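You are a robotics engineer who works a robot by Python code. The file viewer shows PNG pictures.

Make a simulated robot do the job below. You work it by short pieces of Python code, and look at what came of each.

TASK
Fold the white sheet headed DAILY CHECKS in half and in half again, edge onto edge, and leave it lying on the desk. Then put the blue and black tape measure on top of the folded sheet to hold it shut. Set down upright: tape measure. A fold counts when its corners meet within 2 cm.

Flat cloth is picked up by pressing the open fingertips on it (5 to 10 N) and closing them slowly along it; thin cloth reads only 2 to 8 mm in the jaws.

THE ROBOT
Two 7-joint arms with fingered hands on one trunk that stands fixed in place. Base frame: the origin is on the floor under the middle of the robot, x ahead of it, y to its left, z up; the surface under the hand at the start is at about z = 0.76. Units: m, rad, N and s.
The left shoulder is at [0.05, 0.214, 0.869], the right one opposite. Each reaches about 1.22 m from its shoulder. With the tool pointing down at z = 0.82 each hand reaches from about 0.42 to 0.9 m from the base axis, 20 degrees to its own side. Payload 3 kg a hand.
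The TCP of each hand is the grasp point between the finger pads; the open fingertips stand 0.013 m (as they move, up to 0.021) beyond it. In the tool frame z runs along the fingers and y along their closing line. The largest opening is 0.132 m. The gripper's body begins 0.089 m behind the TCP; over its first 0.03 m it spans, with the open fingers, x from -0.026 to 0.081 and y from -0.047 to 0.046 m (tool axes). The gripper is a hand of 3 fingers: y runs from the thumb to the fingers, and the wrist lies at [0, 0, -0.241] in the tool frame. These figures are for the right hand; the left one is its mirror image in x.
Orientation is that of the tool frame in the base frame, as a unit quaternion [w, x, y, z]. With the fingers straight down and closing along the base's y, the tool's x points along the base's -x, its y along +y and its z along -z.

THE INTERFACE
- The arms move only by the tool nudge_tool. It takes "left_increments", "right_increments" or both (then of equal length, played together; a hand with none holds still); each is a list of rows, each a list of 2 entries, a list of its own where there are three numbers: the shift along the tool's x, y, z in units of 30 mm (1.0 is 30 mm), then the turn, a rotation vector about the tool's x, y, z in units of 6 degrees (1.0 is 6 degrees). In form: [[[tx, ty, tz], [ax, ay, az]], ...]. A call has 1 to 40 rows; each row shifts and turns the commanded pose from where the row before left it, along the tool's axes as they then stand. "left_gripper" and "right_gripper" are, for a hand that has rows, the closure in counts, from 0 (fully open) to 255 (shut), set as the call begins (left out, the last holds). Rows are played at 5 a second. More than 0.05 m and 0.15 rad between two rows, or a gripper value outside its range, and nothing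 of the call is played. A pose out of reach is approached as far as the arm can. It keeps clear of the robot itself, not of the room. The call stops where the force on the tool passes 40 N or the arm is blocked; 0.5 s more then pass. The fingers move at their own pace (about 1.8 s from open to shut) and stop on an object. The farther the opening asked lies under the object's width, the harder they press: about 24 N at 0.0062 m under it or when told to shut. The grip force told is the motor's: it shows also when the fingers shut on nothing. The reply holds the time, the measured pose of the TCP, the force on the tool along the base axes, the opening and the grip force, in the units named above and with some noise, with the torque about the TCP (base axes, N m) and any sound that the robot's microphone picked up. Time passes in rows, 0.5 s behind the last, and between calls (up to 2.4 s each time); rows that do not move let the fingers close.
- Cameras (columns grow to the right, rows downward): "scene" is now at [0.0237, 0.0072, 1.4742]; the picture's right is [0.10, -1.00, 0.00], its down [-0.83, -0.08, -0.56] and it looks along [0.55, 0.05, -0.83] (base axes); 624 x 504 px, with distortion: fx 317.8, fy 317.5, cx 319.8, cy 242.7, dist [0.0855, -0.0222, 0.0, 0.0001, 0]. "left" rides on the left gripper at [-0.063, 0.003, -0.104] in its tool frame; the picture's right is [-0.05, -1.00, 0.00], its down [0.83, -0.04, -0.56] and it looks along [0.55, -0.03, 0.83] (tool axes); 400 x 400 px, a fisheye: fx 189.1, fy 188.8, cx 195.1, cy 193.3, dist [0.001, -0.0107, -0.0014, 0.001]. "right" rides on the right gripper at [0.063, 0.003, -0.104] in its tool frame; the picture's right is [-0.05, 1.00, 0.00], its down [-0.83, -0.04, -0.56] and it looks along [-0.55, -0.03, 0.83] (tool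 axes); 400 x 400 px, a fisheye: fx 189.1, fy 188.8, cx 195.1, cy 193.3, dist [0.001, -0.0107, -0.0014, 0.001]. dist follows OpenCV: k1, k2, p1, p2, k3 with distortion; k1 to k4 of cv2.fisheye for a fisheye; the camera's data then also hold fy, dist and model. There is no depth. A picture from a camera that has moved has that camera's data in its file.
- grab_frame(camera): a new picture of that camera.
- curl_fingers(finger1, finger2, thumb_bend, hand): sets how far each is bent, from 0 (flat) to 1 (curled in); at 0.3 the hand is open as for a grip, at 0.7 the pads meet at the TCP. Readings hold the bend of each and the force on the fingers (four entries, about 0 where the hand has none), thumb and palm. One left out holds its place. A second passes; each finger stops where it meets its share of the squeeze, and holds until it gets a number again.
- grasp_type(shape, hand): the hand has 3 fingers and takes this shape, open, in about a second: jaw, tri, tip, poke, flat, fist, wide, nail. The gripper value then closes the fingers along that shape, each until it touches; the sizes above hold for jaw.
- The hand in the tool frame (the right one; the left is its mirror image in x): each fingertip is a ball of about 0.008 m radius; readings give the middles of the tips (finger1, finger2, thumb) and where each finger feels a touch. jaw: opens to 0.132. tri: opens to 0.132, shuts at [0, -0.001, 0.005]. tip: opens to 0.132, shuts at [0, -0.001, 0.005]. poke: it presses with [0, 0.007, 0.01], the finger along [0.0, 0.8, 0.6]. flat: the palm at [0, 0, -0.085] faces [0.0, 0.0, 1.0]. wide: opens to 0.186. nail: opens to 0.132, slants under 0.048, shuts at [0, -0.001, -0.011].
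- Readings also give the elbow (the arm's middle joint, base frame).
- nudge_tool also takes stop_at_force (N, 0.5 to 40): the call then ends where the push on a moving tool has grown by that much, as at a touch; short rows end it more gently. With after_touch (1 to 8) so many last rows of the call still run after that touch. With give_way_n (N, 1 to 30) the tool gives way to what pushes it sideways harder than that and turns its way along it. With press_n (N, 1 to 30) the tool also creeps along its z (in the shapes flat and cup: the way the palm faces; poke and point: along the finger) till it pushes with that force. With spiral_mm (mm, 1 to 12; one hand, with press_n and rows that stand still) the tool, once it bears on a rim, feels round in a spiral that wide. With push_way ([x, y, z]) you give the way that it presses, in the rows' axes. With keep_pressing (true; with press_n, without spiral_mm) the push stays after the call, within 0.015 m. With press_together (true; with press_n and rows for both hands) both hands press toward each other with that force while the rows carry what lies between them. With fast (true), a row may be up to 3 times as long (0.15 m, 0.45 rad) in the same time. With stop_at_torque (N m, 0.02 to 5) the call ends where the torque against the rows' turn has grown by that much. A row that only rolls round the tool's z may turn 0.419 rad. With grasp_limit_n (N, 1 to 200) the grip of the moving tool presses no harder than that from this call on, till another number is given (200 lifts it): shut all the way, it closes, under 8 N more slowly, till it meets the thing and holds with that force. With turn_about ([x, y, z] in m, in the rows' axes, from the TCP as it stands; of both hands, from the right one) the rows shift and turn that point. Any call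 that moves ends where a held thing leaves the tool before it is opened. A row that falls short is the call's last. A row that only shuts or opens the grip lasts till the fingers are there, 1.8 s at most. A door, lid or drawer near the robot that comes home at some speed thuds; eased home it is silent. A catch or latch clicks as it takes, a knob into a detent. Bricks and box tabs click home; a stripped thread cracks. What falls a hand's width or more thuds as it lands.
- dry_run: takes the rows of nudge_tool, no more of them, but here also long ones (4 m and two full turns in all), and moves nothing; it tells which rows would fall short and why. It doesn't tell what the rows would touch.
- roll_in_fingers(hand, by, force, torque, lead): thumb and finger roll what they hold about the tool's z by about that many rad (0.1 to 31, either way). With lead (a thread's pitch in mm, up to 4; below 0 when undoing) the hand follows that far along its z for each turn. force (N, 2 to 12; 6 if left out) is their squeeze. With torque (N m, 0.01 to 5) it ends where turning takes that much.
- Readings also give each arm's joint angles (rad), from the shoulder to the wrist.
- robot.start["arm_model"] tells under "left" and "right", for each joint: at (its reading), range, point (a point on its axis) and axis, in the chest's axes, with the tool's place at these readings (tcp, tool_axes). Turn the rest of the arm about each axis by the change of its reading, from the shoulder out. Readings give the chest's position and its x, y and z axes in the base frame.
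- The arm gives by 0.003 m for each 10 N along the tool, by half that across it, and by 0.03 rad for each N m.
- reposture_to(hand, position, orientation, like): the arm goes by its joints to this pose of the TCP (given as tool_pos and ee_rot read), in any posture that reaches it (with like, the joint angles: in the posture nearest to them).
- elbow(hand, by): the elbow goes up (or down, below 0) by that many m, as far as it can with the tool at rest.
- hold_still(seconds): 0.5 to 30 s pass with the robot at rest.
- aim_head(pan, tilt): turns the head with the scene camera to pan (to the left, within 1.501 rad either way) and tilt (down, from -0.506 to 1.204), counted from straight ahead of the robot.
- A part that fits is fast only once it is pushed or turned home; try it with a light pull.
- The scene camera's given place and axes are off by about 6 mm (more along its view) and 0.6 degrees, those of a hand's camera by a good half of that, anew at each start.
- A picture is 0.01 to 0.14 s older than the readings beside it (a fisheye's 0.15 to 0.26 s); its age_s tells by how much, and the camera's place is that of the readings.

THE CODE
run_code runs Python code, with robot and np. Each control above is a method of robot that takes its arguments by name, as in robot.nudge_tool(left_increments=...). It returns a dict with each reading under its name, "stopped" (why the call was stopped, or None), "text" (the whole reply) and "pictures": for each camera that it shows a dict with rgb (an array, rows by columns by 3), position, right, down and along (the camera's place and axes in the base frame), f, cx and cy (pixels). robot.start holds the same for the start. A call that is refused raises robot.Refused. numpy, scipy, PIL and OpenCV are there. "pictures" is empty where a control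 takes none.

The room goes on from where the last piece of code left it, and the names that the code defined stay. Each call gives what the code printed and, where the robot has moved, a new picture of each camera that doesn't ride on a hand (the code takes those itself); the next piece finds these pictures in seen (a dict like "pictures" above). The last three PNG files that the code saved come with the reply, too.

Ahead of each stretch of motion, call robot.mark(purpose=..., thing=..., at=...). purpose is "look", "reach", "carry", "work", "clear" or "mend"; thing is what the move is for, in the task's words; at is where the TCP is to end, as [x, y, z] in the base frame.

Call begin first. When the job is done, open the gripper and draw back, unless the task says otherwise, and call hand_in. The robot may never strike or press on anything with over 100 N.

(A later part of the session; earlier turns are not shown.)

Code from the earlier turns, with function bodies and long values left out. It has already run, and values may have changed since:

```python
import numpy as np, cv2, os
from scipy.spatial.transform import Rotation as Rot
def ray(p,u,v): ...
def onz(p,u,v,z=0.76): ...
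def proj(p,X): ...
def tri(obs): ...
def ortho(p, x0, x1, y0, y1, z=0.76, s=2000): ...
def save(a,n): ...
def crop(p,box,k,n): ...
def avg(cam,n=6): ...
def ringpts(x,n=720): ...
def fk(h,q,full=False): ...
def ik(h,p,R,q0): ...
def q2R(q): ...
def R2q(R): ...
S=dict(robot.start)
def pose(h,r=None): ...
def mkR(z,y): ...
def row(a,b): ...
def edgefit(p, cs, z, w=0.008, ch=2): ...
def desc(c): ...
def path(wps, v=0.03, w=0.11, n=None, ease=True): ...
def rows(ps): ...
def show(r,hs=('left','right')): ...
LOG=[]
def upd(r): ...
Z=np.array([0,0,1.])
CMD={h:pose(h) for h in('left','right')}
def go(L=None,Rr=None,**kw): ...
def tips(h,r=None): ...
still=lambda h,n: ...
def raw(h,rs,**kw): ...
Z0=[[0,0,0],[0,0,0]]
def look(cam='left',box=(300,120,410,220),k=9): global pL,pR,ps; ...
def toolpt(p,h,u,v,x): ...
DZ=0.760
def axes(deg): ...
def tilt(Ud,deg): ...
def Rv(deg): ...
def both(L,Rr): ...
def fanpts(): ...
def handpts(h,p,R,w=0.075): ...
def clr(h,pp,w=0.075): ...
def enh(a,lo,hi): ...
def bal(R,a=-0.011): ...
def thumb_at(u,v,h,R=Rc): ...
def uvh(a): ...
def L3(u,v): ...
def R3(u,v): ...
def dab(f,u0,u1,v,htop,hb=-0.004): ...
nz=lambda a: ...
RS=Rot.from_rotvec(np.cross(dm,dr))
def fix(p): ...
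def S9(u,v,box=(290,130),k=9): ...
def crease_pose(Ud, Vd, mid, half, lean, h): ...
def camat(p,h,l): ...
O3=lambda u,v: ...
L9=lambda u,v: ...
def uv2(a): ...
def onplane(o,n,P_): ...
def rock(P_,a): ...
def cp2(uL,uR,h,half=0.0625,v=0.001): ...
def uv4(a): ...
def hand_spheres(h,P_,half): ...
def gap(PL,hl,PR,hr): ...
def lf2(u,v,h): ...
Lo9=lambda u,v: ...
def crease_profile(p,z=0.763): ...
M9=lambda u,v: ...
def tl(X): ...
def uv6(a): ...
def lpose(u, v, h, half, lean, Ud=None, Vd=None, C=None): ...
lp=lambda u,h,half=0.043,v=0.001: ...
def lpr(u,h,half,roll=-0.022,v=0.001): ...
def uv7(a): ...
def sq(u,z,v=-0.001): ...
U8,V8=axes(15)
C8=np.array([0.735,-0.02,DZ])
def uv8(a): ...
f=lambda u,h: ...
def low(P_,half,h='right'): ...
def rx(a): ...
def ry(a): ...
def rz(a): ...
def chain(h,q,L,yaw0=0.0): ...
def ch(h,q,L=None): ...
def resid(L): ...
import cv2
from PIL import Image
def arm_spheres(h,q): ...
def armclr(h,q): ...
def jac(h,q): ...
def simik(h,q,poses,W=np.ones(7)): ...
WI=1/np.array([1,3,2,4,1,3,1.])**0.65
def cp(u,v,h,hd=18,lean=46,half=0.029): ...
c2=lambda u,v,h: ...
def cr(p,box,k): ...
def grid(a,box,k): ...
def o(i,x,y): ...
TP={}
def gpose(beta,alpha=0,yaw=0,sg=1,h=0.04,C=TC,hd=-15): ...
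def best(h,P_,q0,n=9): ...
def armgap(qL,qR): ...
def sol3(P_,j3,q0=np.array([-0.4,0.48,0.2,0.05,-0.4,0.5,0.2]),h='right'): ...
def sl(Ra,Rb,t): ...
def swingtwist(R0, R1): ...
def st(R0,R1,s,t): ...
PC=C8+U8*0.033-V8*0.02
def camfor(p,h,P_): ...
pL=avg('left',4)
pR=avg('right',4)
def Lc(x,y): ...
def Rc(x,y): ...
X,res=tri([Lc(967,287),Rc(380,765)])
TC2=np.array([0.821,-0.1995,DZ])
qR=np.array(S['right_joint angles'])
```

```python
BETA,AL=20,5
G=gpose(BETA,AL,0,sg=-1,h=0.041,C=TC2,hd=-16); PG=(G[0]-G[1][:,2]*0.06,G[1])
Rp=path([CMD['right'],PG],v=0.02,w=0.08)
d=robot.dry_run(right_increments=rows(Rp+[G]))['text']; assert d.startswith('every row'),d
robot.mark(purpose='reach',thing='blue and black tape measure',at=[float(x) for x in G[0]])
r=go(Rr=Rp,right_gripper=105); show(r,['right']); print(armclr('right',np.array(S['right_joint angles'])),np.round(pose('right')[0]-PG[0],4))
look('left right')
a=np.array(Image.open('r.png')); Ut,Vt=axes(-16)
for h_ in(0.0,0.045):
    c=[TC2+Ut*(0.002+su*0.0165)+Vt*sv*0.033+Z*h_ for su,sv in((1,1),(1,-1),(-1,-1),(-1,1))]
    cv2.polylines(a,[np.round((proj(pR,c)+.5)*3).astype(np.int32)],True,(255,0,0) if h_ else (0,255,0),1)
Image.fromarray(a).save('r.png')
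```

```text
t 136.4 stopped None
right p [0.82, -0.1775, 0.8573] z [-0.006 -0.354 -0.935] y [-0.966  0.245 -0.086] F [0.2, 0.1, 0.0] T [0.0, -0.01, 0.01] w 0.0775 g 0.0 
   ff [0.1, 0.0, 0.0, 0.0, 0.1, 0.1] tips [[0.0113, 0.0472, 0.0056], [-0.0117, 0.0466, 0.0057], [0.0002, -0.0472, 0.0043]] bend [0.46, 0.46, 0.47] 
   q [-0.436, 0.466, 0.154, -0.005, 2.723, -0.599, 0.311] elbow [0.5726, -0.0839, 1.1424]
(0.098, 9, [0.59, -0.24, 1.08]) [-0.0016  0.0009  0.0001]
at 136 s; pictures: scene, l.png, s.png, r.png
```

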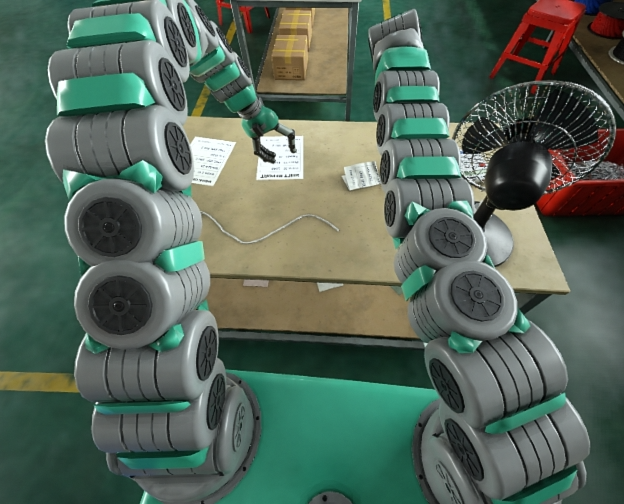

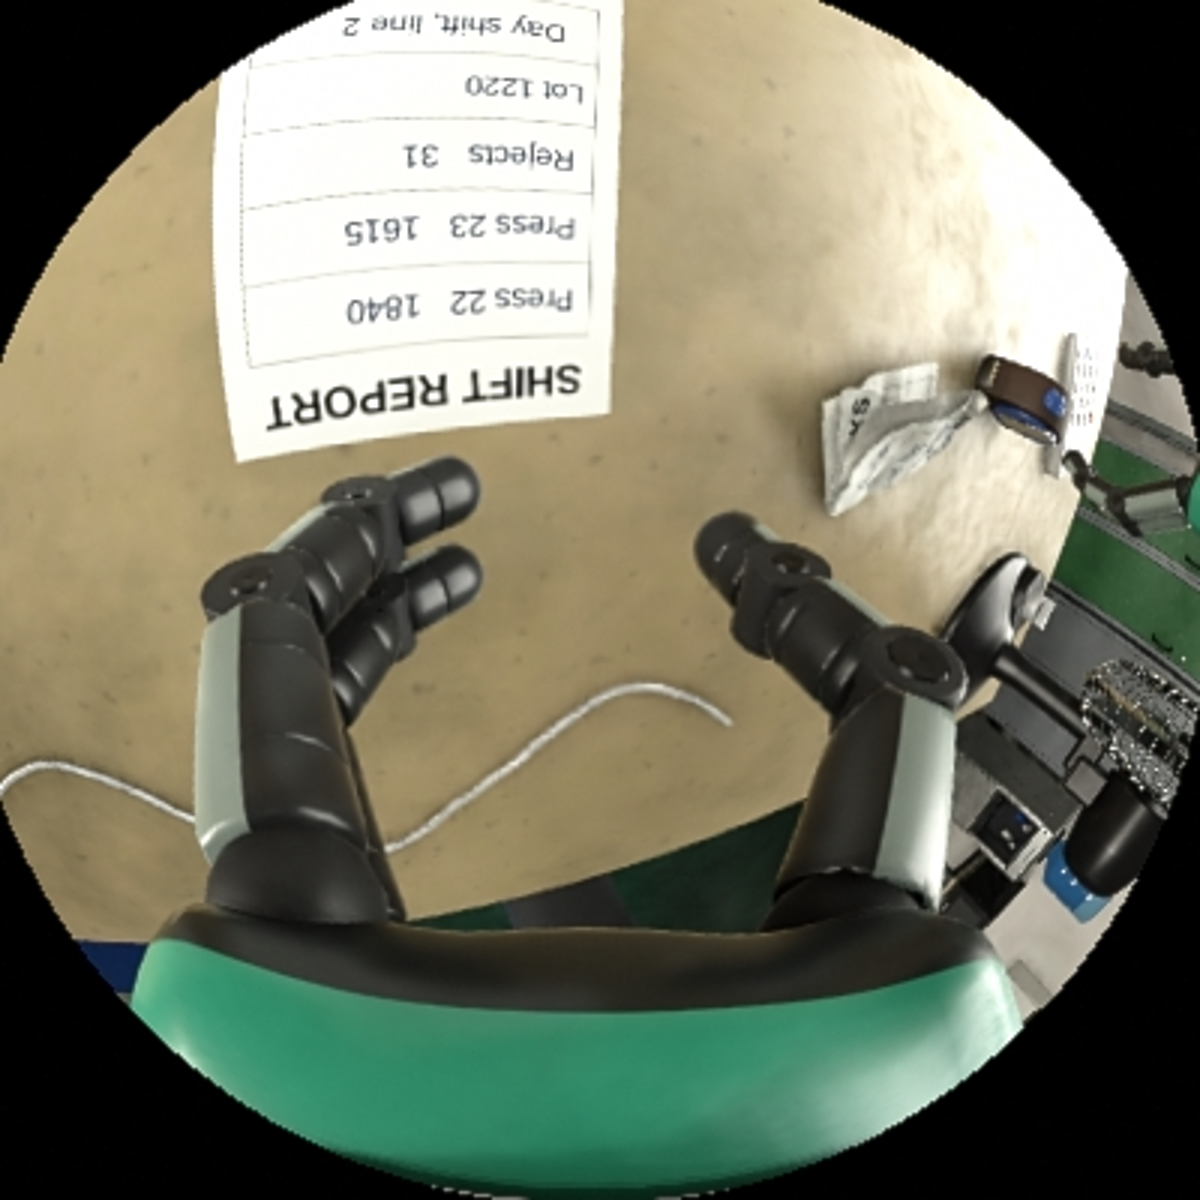

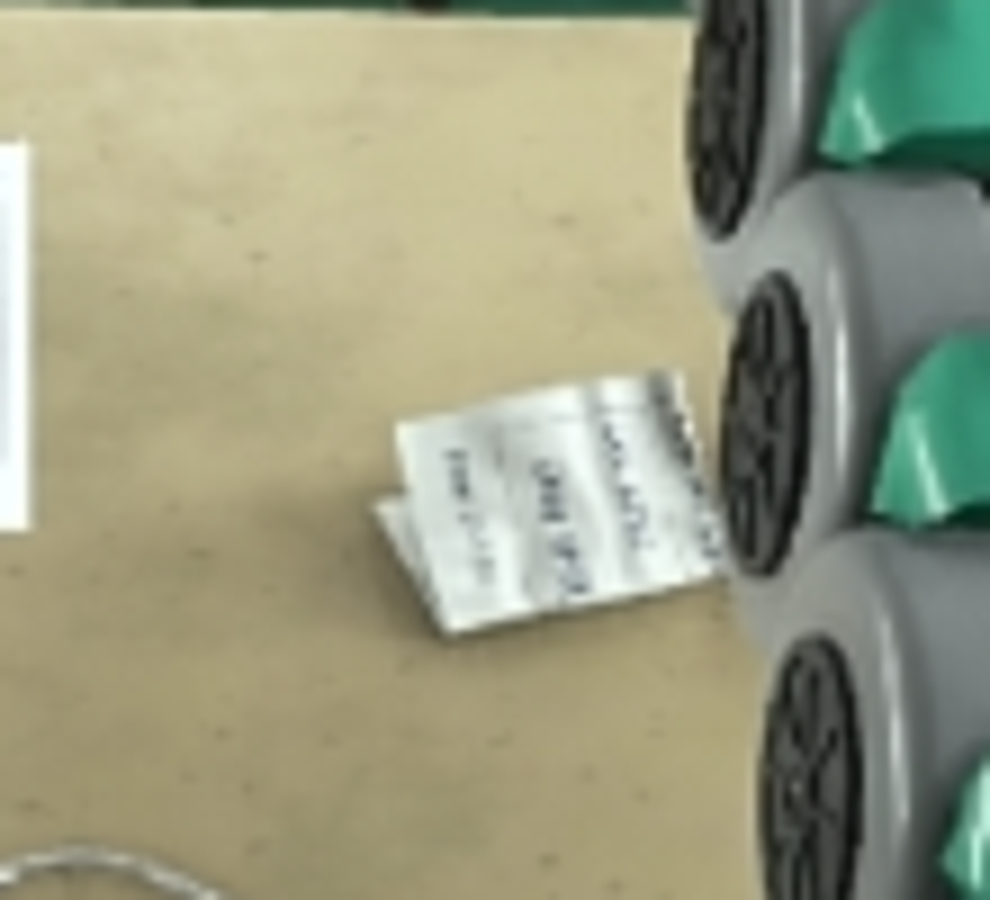

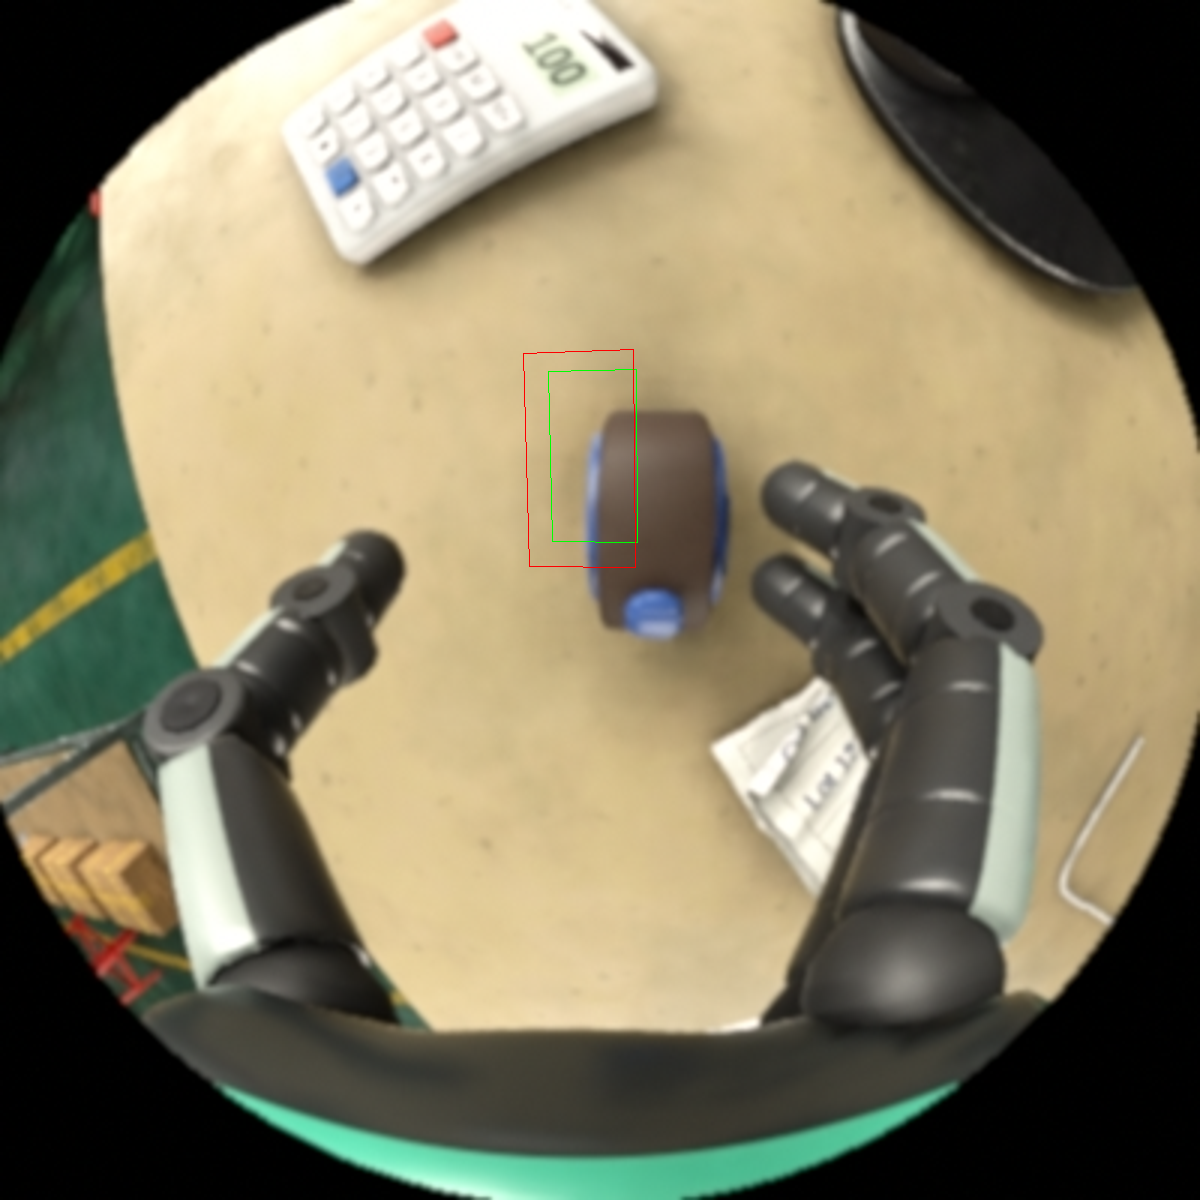

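```python
def button(p,box):
    a=p['rgb'].astype(float)[box[1]:box[3],box[0]:box[2]]; m=(a[...,2]-a[...,0]>25); 
    import scipy.ndimage as ni
    lab,n=ni.label(m); return [(int((lab==i).sum()),np.round(np.array(ni.center_of_mass(lab==i))[::-1]+box[:2],1).tolist()) for i in range(1,n+1) if (lab==i).sum()>8]
pRa,pLa=pR,pL
print(button(pR,(180,120,270,250)),button(pL,(320,110,365,155)))
r=upd(robot.hold_still(seconds=1.0)); print(r['t'],r['right_wrist_force'],[l for l in r['text'].split('\n') if 'sound' in l or 'hear' in l])
pR=avg('right',3); pL=avg('left',3)
print(button(pR,(180,120,270,250)),button(pL,(320,110,365,155)))
crop(pR,(170,120,290,280),7,'r.png'); crop(pL,(260,100,380,190),10,'l.png')
```

```text
[(103, [197.3, 168.3]), (81, [239.8, 168.4]), (252, [217.3, 203.4])] [(42, [351.0, 133.6]), (29, [339.9, 138.1])]
137.4 [-0.7, 0.2, 0.3] []
[(100, [194.2, 166.7]), (99, [237.2, 163.7]), (254, [215.0, 200.3])] [(41, [350.9, 133.4]), (33, [339.3, 137.8])]
at 137 s; pictures: scene, r.png, l.png
```

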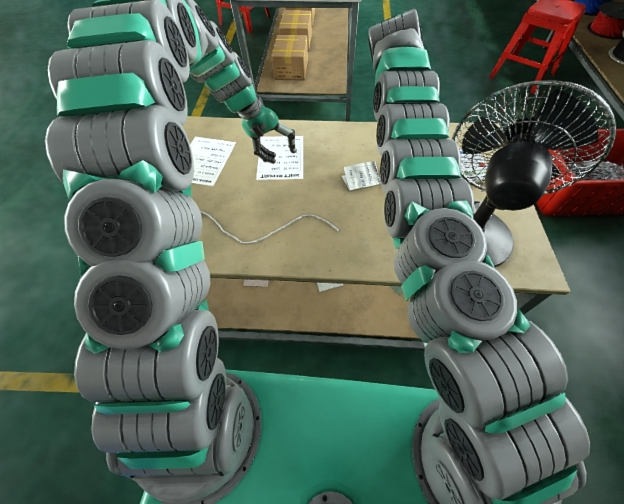

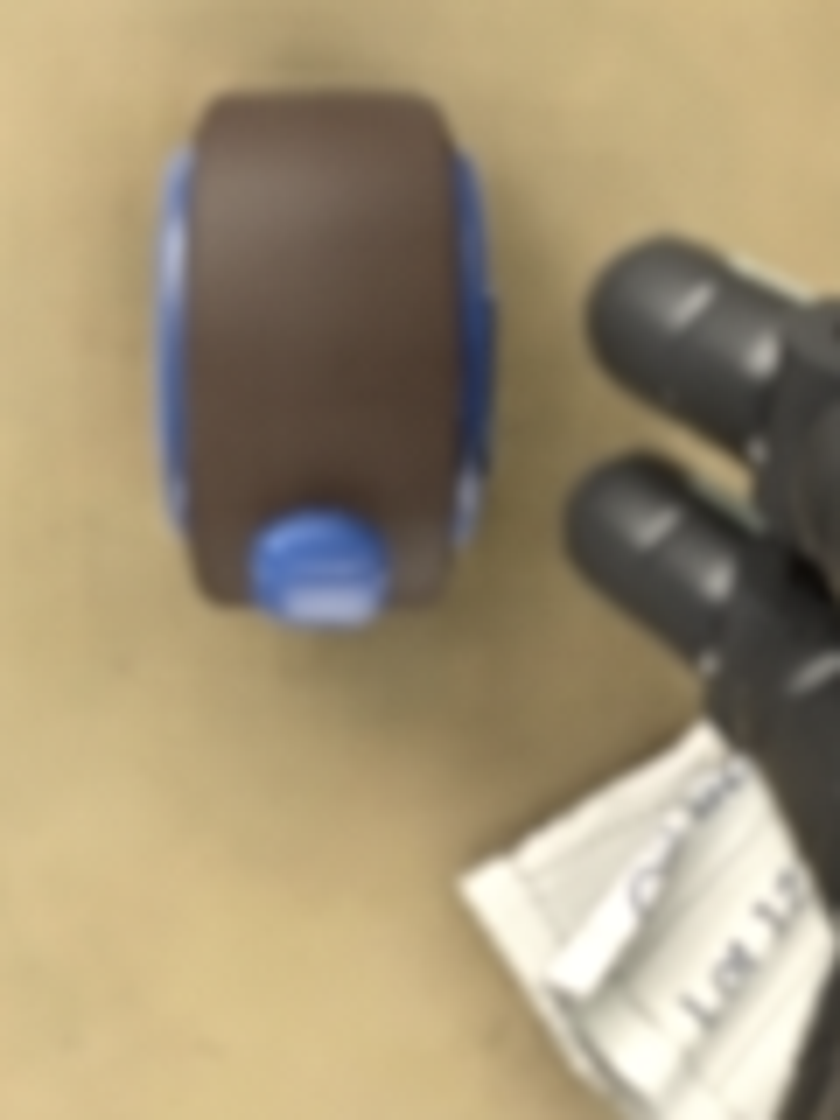

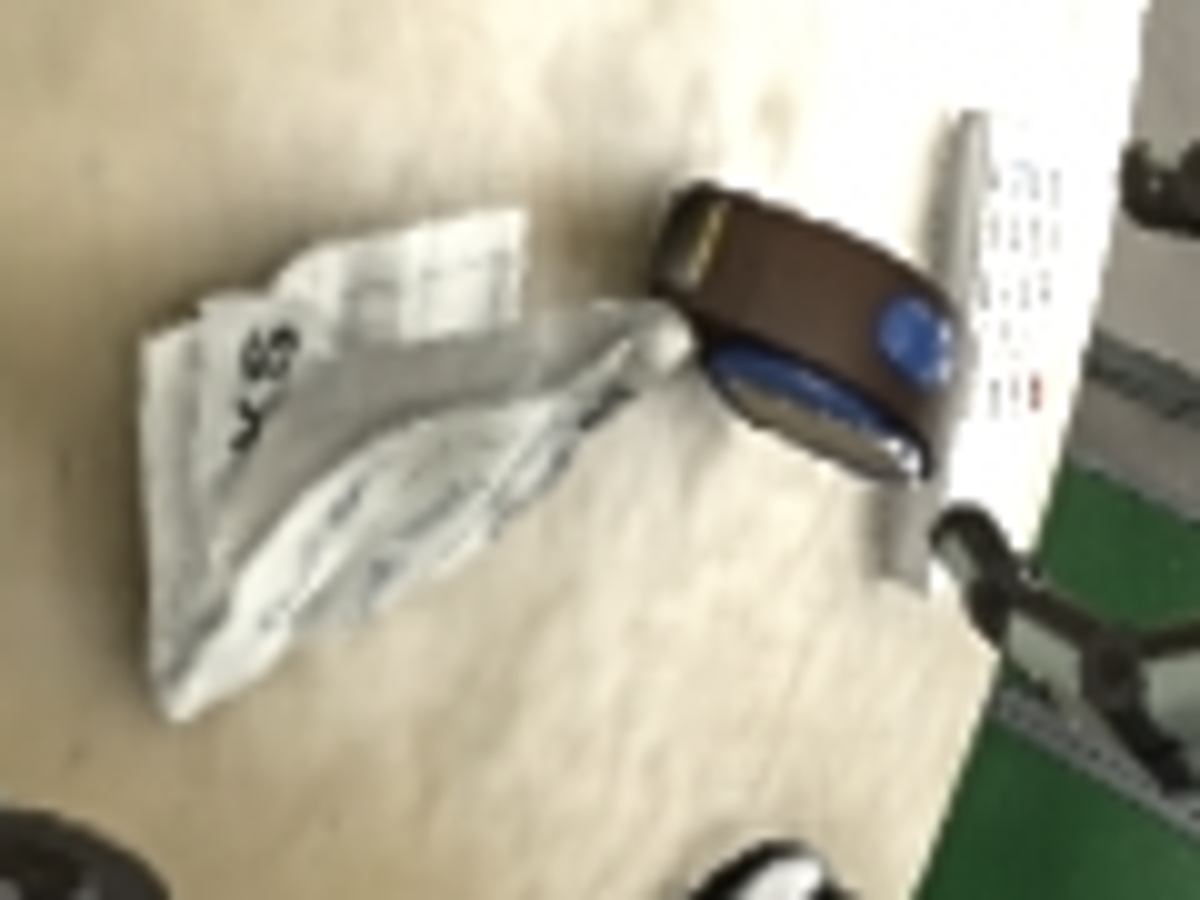

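```python
def Rc(x,y): return (pR,170+x/7-.5,120+y/7-.5)
X,res=tri([Lc(918,342),Rc(320,568)]); print('button',np.round(X,4),res); BT=X
pts_={}
for nm,a,h_ in(('far plate R',(178,148),0.034),('far plate L',(178,535),0.034),('near plate R',(470,152),0.034),('near plate L',(465,548),0.034),('far top',(158,345),0.06),('near top',(493,350),0.06),('right end',(325,92),0.036),('left end',(320,606),0.045),('body far',(190,345),0.064),('body near',(460,345),0.064)):
    pts_[nm]=onz(*Rc(*a),DZ+h_); print(nm,np.round(pts_[nm],4),np.round(tl(pts_[nm]),4))
d=pts_['far plate L']-pts_['far plate R']+pts_['near plate L']-pts_['near plate R']; print('heading',np.degrees(np.arctan2(d[1],d[0]))-90)
for nm,a in(('near-left bottom',(652,290)),('far-left bottom',(678,195))): print(nm,np.round(onz(*Lc(*a),DZ),4))
ps=avg('scene',4)
for nm,ob in(('flap right corner',[Lc(680,335),Rc(562,992),S9(678,372)]),('flap left corner',[Lc(352,452),S9(397,425)]),('bottom right',[Lc(525,210),Rc(459,878)]),('bottom left',[Lc(140,340),S9(372,508)]),('fold left',[Lc(178,720),S9(447,635)]),('fold right',[Rc(712,722),S9(725,570)])):
    X,res=tri(ob); print(nm,uv8(X),res)
print('fold right',uv8(onz(*Rc(712,722),DZ+0.003)),'bottom right',uv8(onz(*Rc(459,878),DZ+0.002)))
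print('bottom left',uv8(onz(*Lc(140,340),DZ+0.002)),'inner',uv8(onz(*Lc(200,302),DZ+0.004)))
```

```text
button [ 0.8147 -0.1552  0.8193] [0.0003 0.0003]
far plate R [ 0.8193 -0.2102  0.794 ] [ 0.0083 -0.0013  0.0711]
far plate L [ 0.8351 -0.1582  0.794 ] [-0.0428 -0.0039  0.0527]
near plate R [ 0.7813 -0.1988  0.794 ] [0.0078 0.0381 0.0672]
near plate L [ 0.7963 -0.1455  0.794 ] [-0.0442  0.0367  0.0484]
far top [ 0.826  -0.1869  0.82  ] [-0.0057 -0.0044  0.0385]
near top [ 0.788  -0.1756  0.82  ] [-0.006   0.035   0.0347]
right end [ 0.798  -0.2118  0.796 ] [0.0159 0.0187 0.0698]
left end [ 0.8175 -0.1461  0.805 ] [-0.0455  0.0151  0.0382]
body far [ 0.8219 -0.1862  0.824 ] [-0.0039 -0.0006  0.0345]
body near [ 0.792  -0.1778  0.824 ] [-0.0037  0.0303  0.0317]
heading -16.27263506027016
near-left bottom [ 0.8043 -0.1409  0.76  ]
far-left bottom [ 0.8264 -0.1429  0.76  ]
flap right corner [ 0.0426 -0.0531  0.03  ] [0.0191 0.0076 0.0217]
flap left corner [0.0285 0.0484 0.035 ] [0.0215 0.0215]
bottom right [ 0.0572 -0.0736  0.0035] [0.0006 0.0006]
bottom left [ 0.033   0.0524 -0.0071] [0.0238 0.0238]
fold left [-0.0339  0.038  -0.0043] [0.0231 0.0231]
fold right [-0.0008 -0.0533 -0.0465] [0.0028 0.0028]
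fold right [ 0.0044 -0.0772  0.003 ] bottom right [ 0.0581 -0.0729  0.002 ]
bottom left [0.0419 0.0314 0.002 ] inner [0.0473 0.0201 0.004 ]
at 137 s; pictures: none, as the robot has not moved
```

```python
X,res=tri([Lc(680,335),Rc(562,992)]); print('flap right',uv8(X),res); FR=X
X,res=tri([Lc(352,452),(ps,290+397/9-.5,130+425/9-.5)]); print('flap left (raw scene)',uv8(X),res)
X,res=tri([Lc(140,340),(ps,290+372/9-.5,130+508/9-.5)]); print('bottom left (raw scene)',uv8(X),res)
print(np.round(RS.as_rotvec(),4))
print('flap left on plane',uv8(onplane(Lc(352,452),V8,C8+V8*0.028)))
TC2=np.array([0.8062,-0.1785,DZ]); CMD['right']=pose('right'); qR=np.array(S['right_joint angles'])
G=gpose(BETA,AL,0,sg=-1,h=0.041,C=TC2,hd=-16.3)
Rp=path([CMD['right'],(G[0]-G[1][:,2]*0.045,G[1]),G],v=0.016,w=0.08)
Q=simik('right',qR,Rp,WI); print(len(Rp),armclr('right',Q[-1]),np.round(Q[-1],2))
Ut,Vt=axes(-16.3)
def tapegap(P_,half):
    a,ra=hand_spheres('right',P_,half); d=a-TC2; l=np.stack([d@Ut,d@Vt,d[:,2]-0.035],1); e=np.maximum(np.abs(l)-np.array([0.022,0.035,0.035]),0); return round(float((np.linalg.norm(e,axis=1)-ra).min()),3)
print([tapegap(b,0.047) for b in Rp],[round(float(np.min(np.linalg.norm(hand_spheres('right',b,0.047)[0]-FR,axis=1)-hand_spheres('right',b,0.047)[1])),3) for b in Rp])
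print(robot.dry_run(right_increments=rows(Rp))['text'])
```

```text
flap right [ 0.0452 -0.0683  0.0434] [0.0008 0.0008]
flap left (raw scene) [0.0244 0.0377 0.0271] [0.0213 0.0213]
bottom left (raw scene) [ 0.0295  0.0416 -0.0168] [0.0232 0.0232]
[ 0.0078 -0.0064  0.0085]
flap left on plane [0.0359 0.028  0.0431]
8 (0.096, 9, [0.59, -0.24, 1.07]) [-0.53  0.46  0.22  0.05  2.7  -0.53  0.36]
[0.011, 0.012, 0.016, 0.016, 0.012, 0.013, 0.014, 0.015] [0.084, 0.082, 0.075, 0.068, 0.066, 0.066, 0.069, 0.07]
every row is in reach
right fingertips at the last pose, as now bent (base frame): [[0.759, -0.181, 0.796], [0.765, -0.159, 0.787], [0.852, -0.193, 0.8]]
at 137 s; pictures: scene
```

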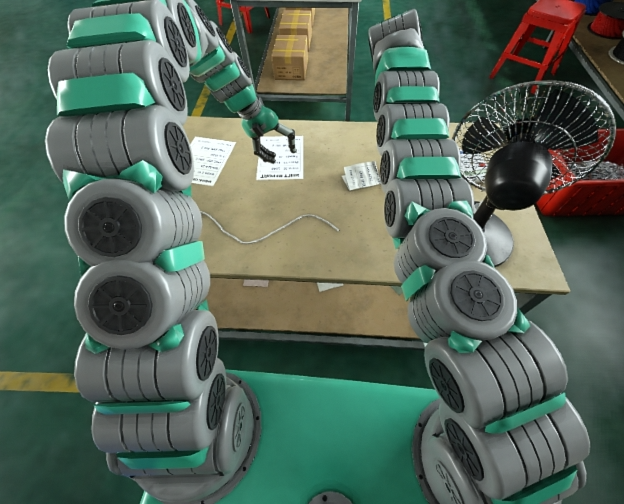

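```python
robot.mark(purpose='reach',thing='blue and black tape measure',at=[float(x) for x in G[0]])
r=go(Rr=Rp); show(r,['right']); print(np.round(pose('right')[0]-G[0],4))
pR=avg('right',3); pL=avg('left',3); print(button(pL,(320,110,365,155)))
crop(pR,(0,0,400,400),3,'r.png'); crop(pL,(260,100,380,190),10,'l.png')
```

```text
t 139.3 stopped None
right p [0.8073, -0.18, 0.8009] z [-0.017 -0.352 -0.936] y [-0.965  0.252 -0.077] F [-0.6, -0.3, -0.6] T [0.02, 0.01, -0.01] w 0.0775 g 0.0 
   ff [0.0, 0.0, 0.1, 0.1, 0.0, 0.1] tips [[0.0113, 0.0472, 0.0056], [-0.0117, 0.0466, 0.0057], [0.0002, -0.0472, 0.0043]] bend [0.46, 0.46, 0.47] 
   q [-0.483, 0.454, 0.19, 0.056, 2.709, -0.532, 0.38] elbow [0.5677, -0.0841, 1.1318]
[ 0.0011 -0.0015 -0.0001]
[(40, [351.0, 133.5]), (29, [339.5, 137.9])]
at 139 s; pictures: scene, r.png, l.png
```

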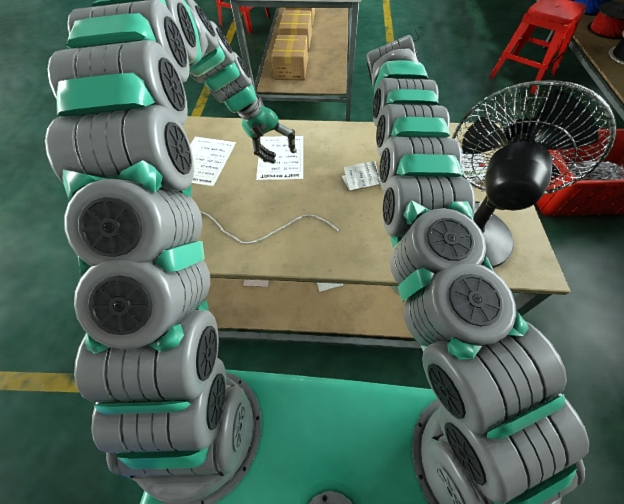

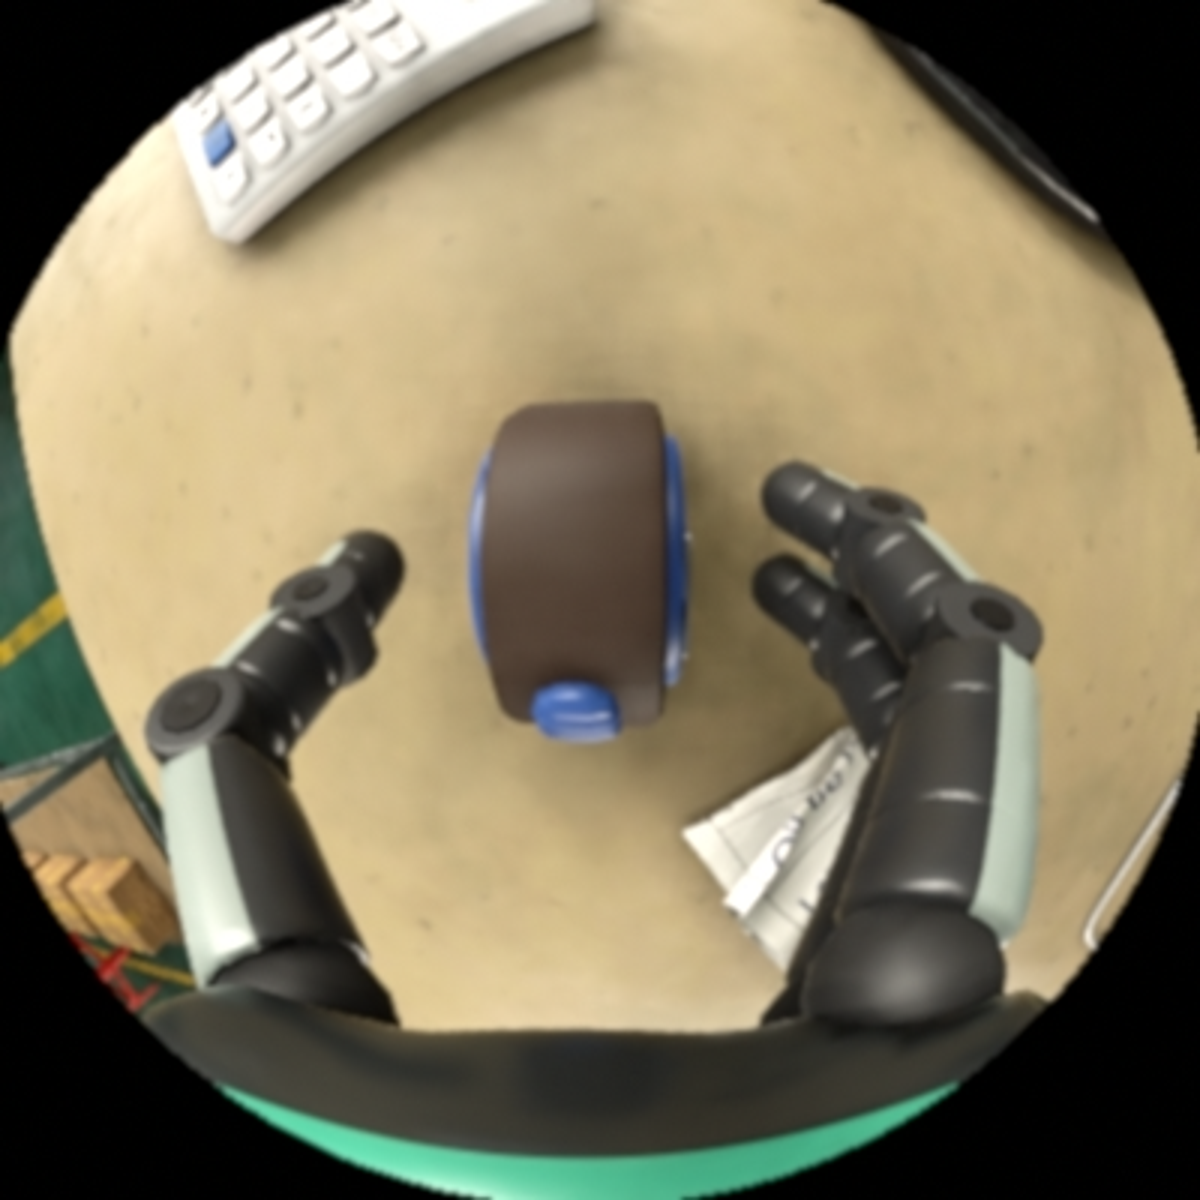

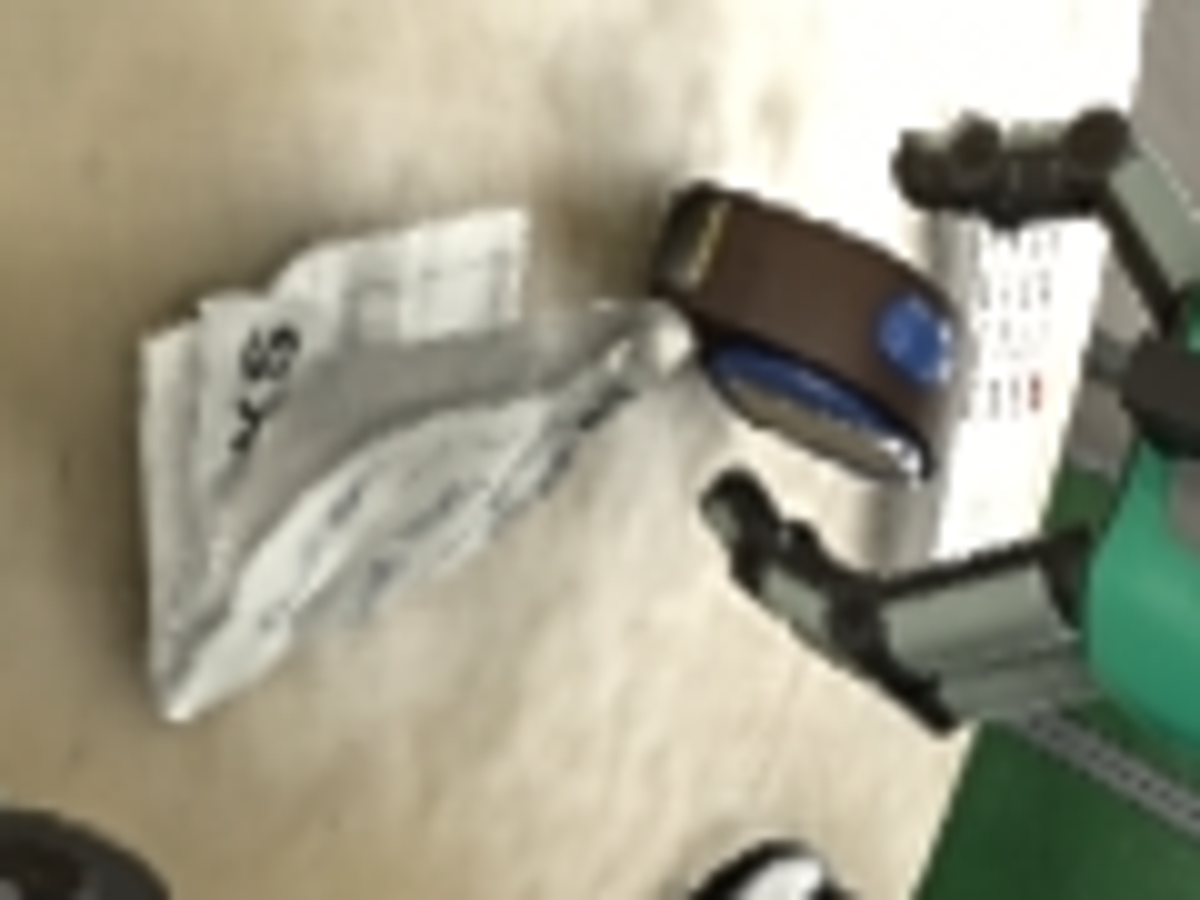

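```python
pRg0=pR
r=raw('right',[Z0],right_gripper=255,grasp_limit_n=18); show(r,['right']); print(r.get('right_touch'))
pR=avg('right',3); pL=avg('left',3); print(button(pL,(320,110,365,155)),button(pRg0,(150,130,240,255)),button(pR,(150,130,240,255)))
crop(pR,(0,0,400,400),3,'r.png'); crop(pL,(260,100,380,190),10,'l.png')
```

```text
t 141.6 stopped None
right p [0.8071, -0.1801, 0.8005] z [-0.017 -0.352 -0.936] y [-0.965  0.252 -0.077] F [-0.3, -0.5, 0.6] T [0.02, 0.01, 0.01] w 0.0277 g 18.5 
   ff [6.7, 6.7, 0.0, 0.1, 13.3, 0.0] tips [[0.0122, 0.0224, 0.0051], [-0.0121, 0.023, 0.0048], [-0.0006, -0.0212, 0.0036]] bend [0.61, 0.61, 0.62] 
   q [-0.482, 0.454, 0.19, 0.056, 2.709, -0.532, 0.38] elbow [0.5677, -0.0841, 1.1318]
[[0.0109, 0.0175, 0.006], [-0.0122, 0.0171, 0.0062], [0.0, -0.0152, 0.002]]
[(43, [351.1, 132.9]), (30, [340.7, 137.9])] [(315, [224.7, 180.8]), (142, [158.5, 186.2]), (14, [223.5, 223.5]), (465, [191.3, 236.3])] [(423, [221.8, 181.7]), (171, [154.6, 187.7]), (451, [188.9, 237.7])]
at 142 s; pictures: scene, r.png, l.png
```

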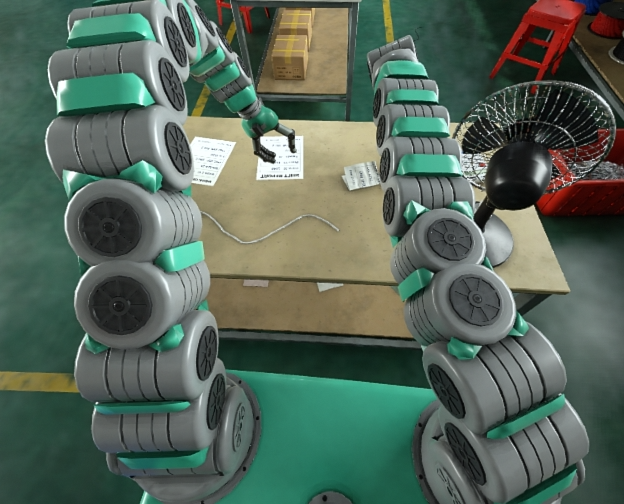

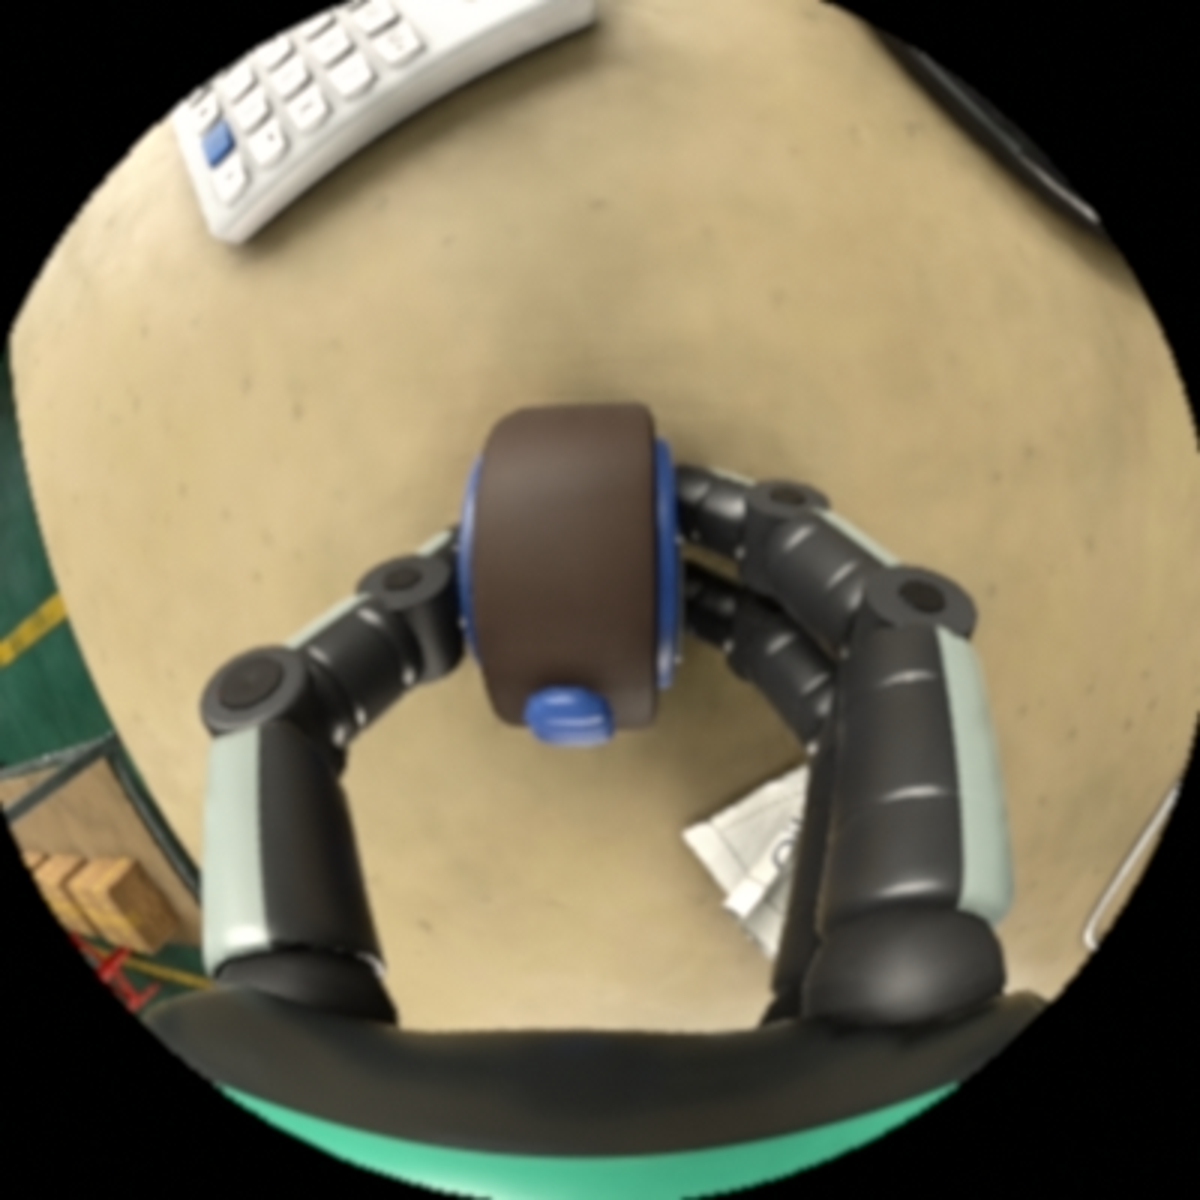

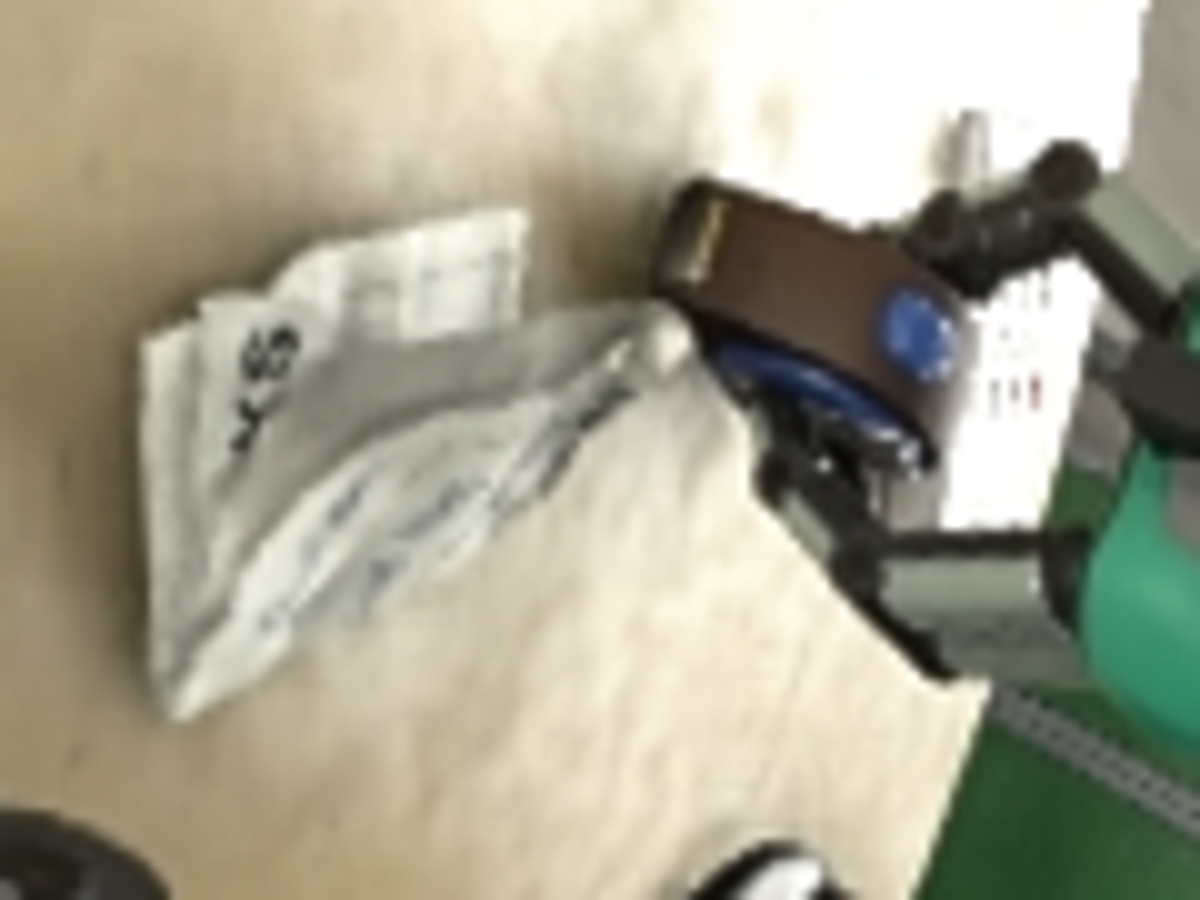

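```python
pRg1=pR
Pg,Rg=pose('right'); CMD['right']=(Pg,Rg)
UP,VP=axes(23.5); EC=C8+U8*0.050-V8*0.021; TF=EC-UP*0.0225
YAW=Rot.from_rotvec(Z*np.radians(23.5+16.3)).as_matrix(); Rf=YAW@Rg
TCg=np.array([0.8075,-0.1790,DZ])
def tp(du,h,dv=0): return (TF+UP*du+VP*dv+Z*h+YAW@(Pg-TCg),Rf)
Rp=path([CMD['right'],(Pg+Z*0.035,sl(Rg,Rf,0.03)),(Pg+Z*0.068+np.array([-0.012,0.035,0]),sl(Rg,Rf,0.35)),(tp(-0.014,0.07,-0.025)[0],sl(Rg,Rf,0.9)),tp(-0.013,0.057)],v=0.02,w=0.08)
Q=simik('right',np.array(S['right_joint angles']),Rp+[tp(0,0.003)],WI); print(len(Rp),min(armclr('right',q)[0] for q in Q),min(armgap(np.array(S['left_joint angles']),q) for q in Q),np.round(Q[-1],2))
print([uv8(b[0]).tolist() for b in Rp])
d=robot.dry_run(right_increments=rows(Rp+[tp(0,0.003)]))['text']; assert d.startswith('every row'),d
robot.mark(purpose='carry',thing='blue and black tape measure',at=[float(x) for x in tp(0,0.003)[0]])
r=go(Rr=Rp+[Rp[-1]]); show(r,['right'])
pR=avg('right',3); pL=avg('left',3); print(button(pR,(150,130,240,255)))
crop(pR,(0,0,400,400),3,'r.png'); crop(pL,(260,100,380,190),10,'l.png')
```

```text
14 0.092 0.107 [-0.62  0.35  0.18  0.22  2.56 -0.37  0.12]
[[0.0282, -0.1733, 0.0405], [0.0282, -0.1733, 0.0451], [0.0282, -0.1733, 0.0584], [0.0282, -0.1733, 0.0766], [0.0277, -0.1647, 0.0925], [0.0265, -0.1479, 0.105], [0.0253, -0.1314, 0.1088], [0.0238, -0.1147, 0.1095], [0.0221, -0.0967, 0.11], [0.0203, -0.0781, 0.1103], [0.0184, -0.0596, 0.1105], [0.0166, -0.0417, 0.1071], [0.0154, -0.031, 0.0999], [0.015, -0.0274, 0.0975]]
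t 144.7 stopped None
right p [0.7574, -0.0421, 0.8563] z [ 0.213 -0.28  -0.936] y [-0.901 -0.426 -0.078] F [0.4, -0.4, -2.2] T [-0.01, -0.01, 0.02] w 0.0277 g 18.5 
   ff [7.7, 7.7, 0.1, 0.0, 15.3, 0.0] tips [[0.0122, 0.0224, 0.0051], [-0.0121, 0.022, 0.0044], [0.0006, -0.0211, 0.0036]] bend [0.61, 0.61, 0.62] 
   q [-0.574, 0.318, 0.14, 0.236, 2.592, -0.389, 0.115] elbow [0.4906, -0.0353, 1.2419]
[(407, [224.1, 182.1]), (213, [156.7, 187.9]), (459, [192.7, 238.1])]
at 145 s; pictures: scene, r.png, l.png
```

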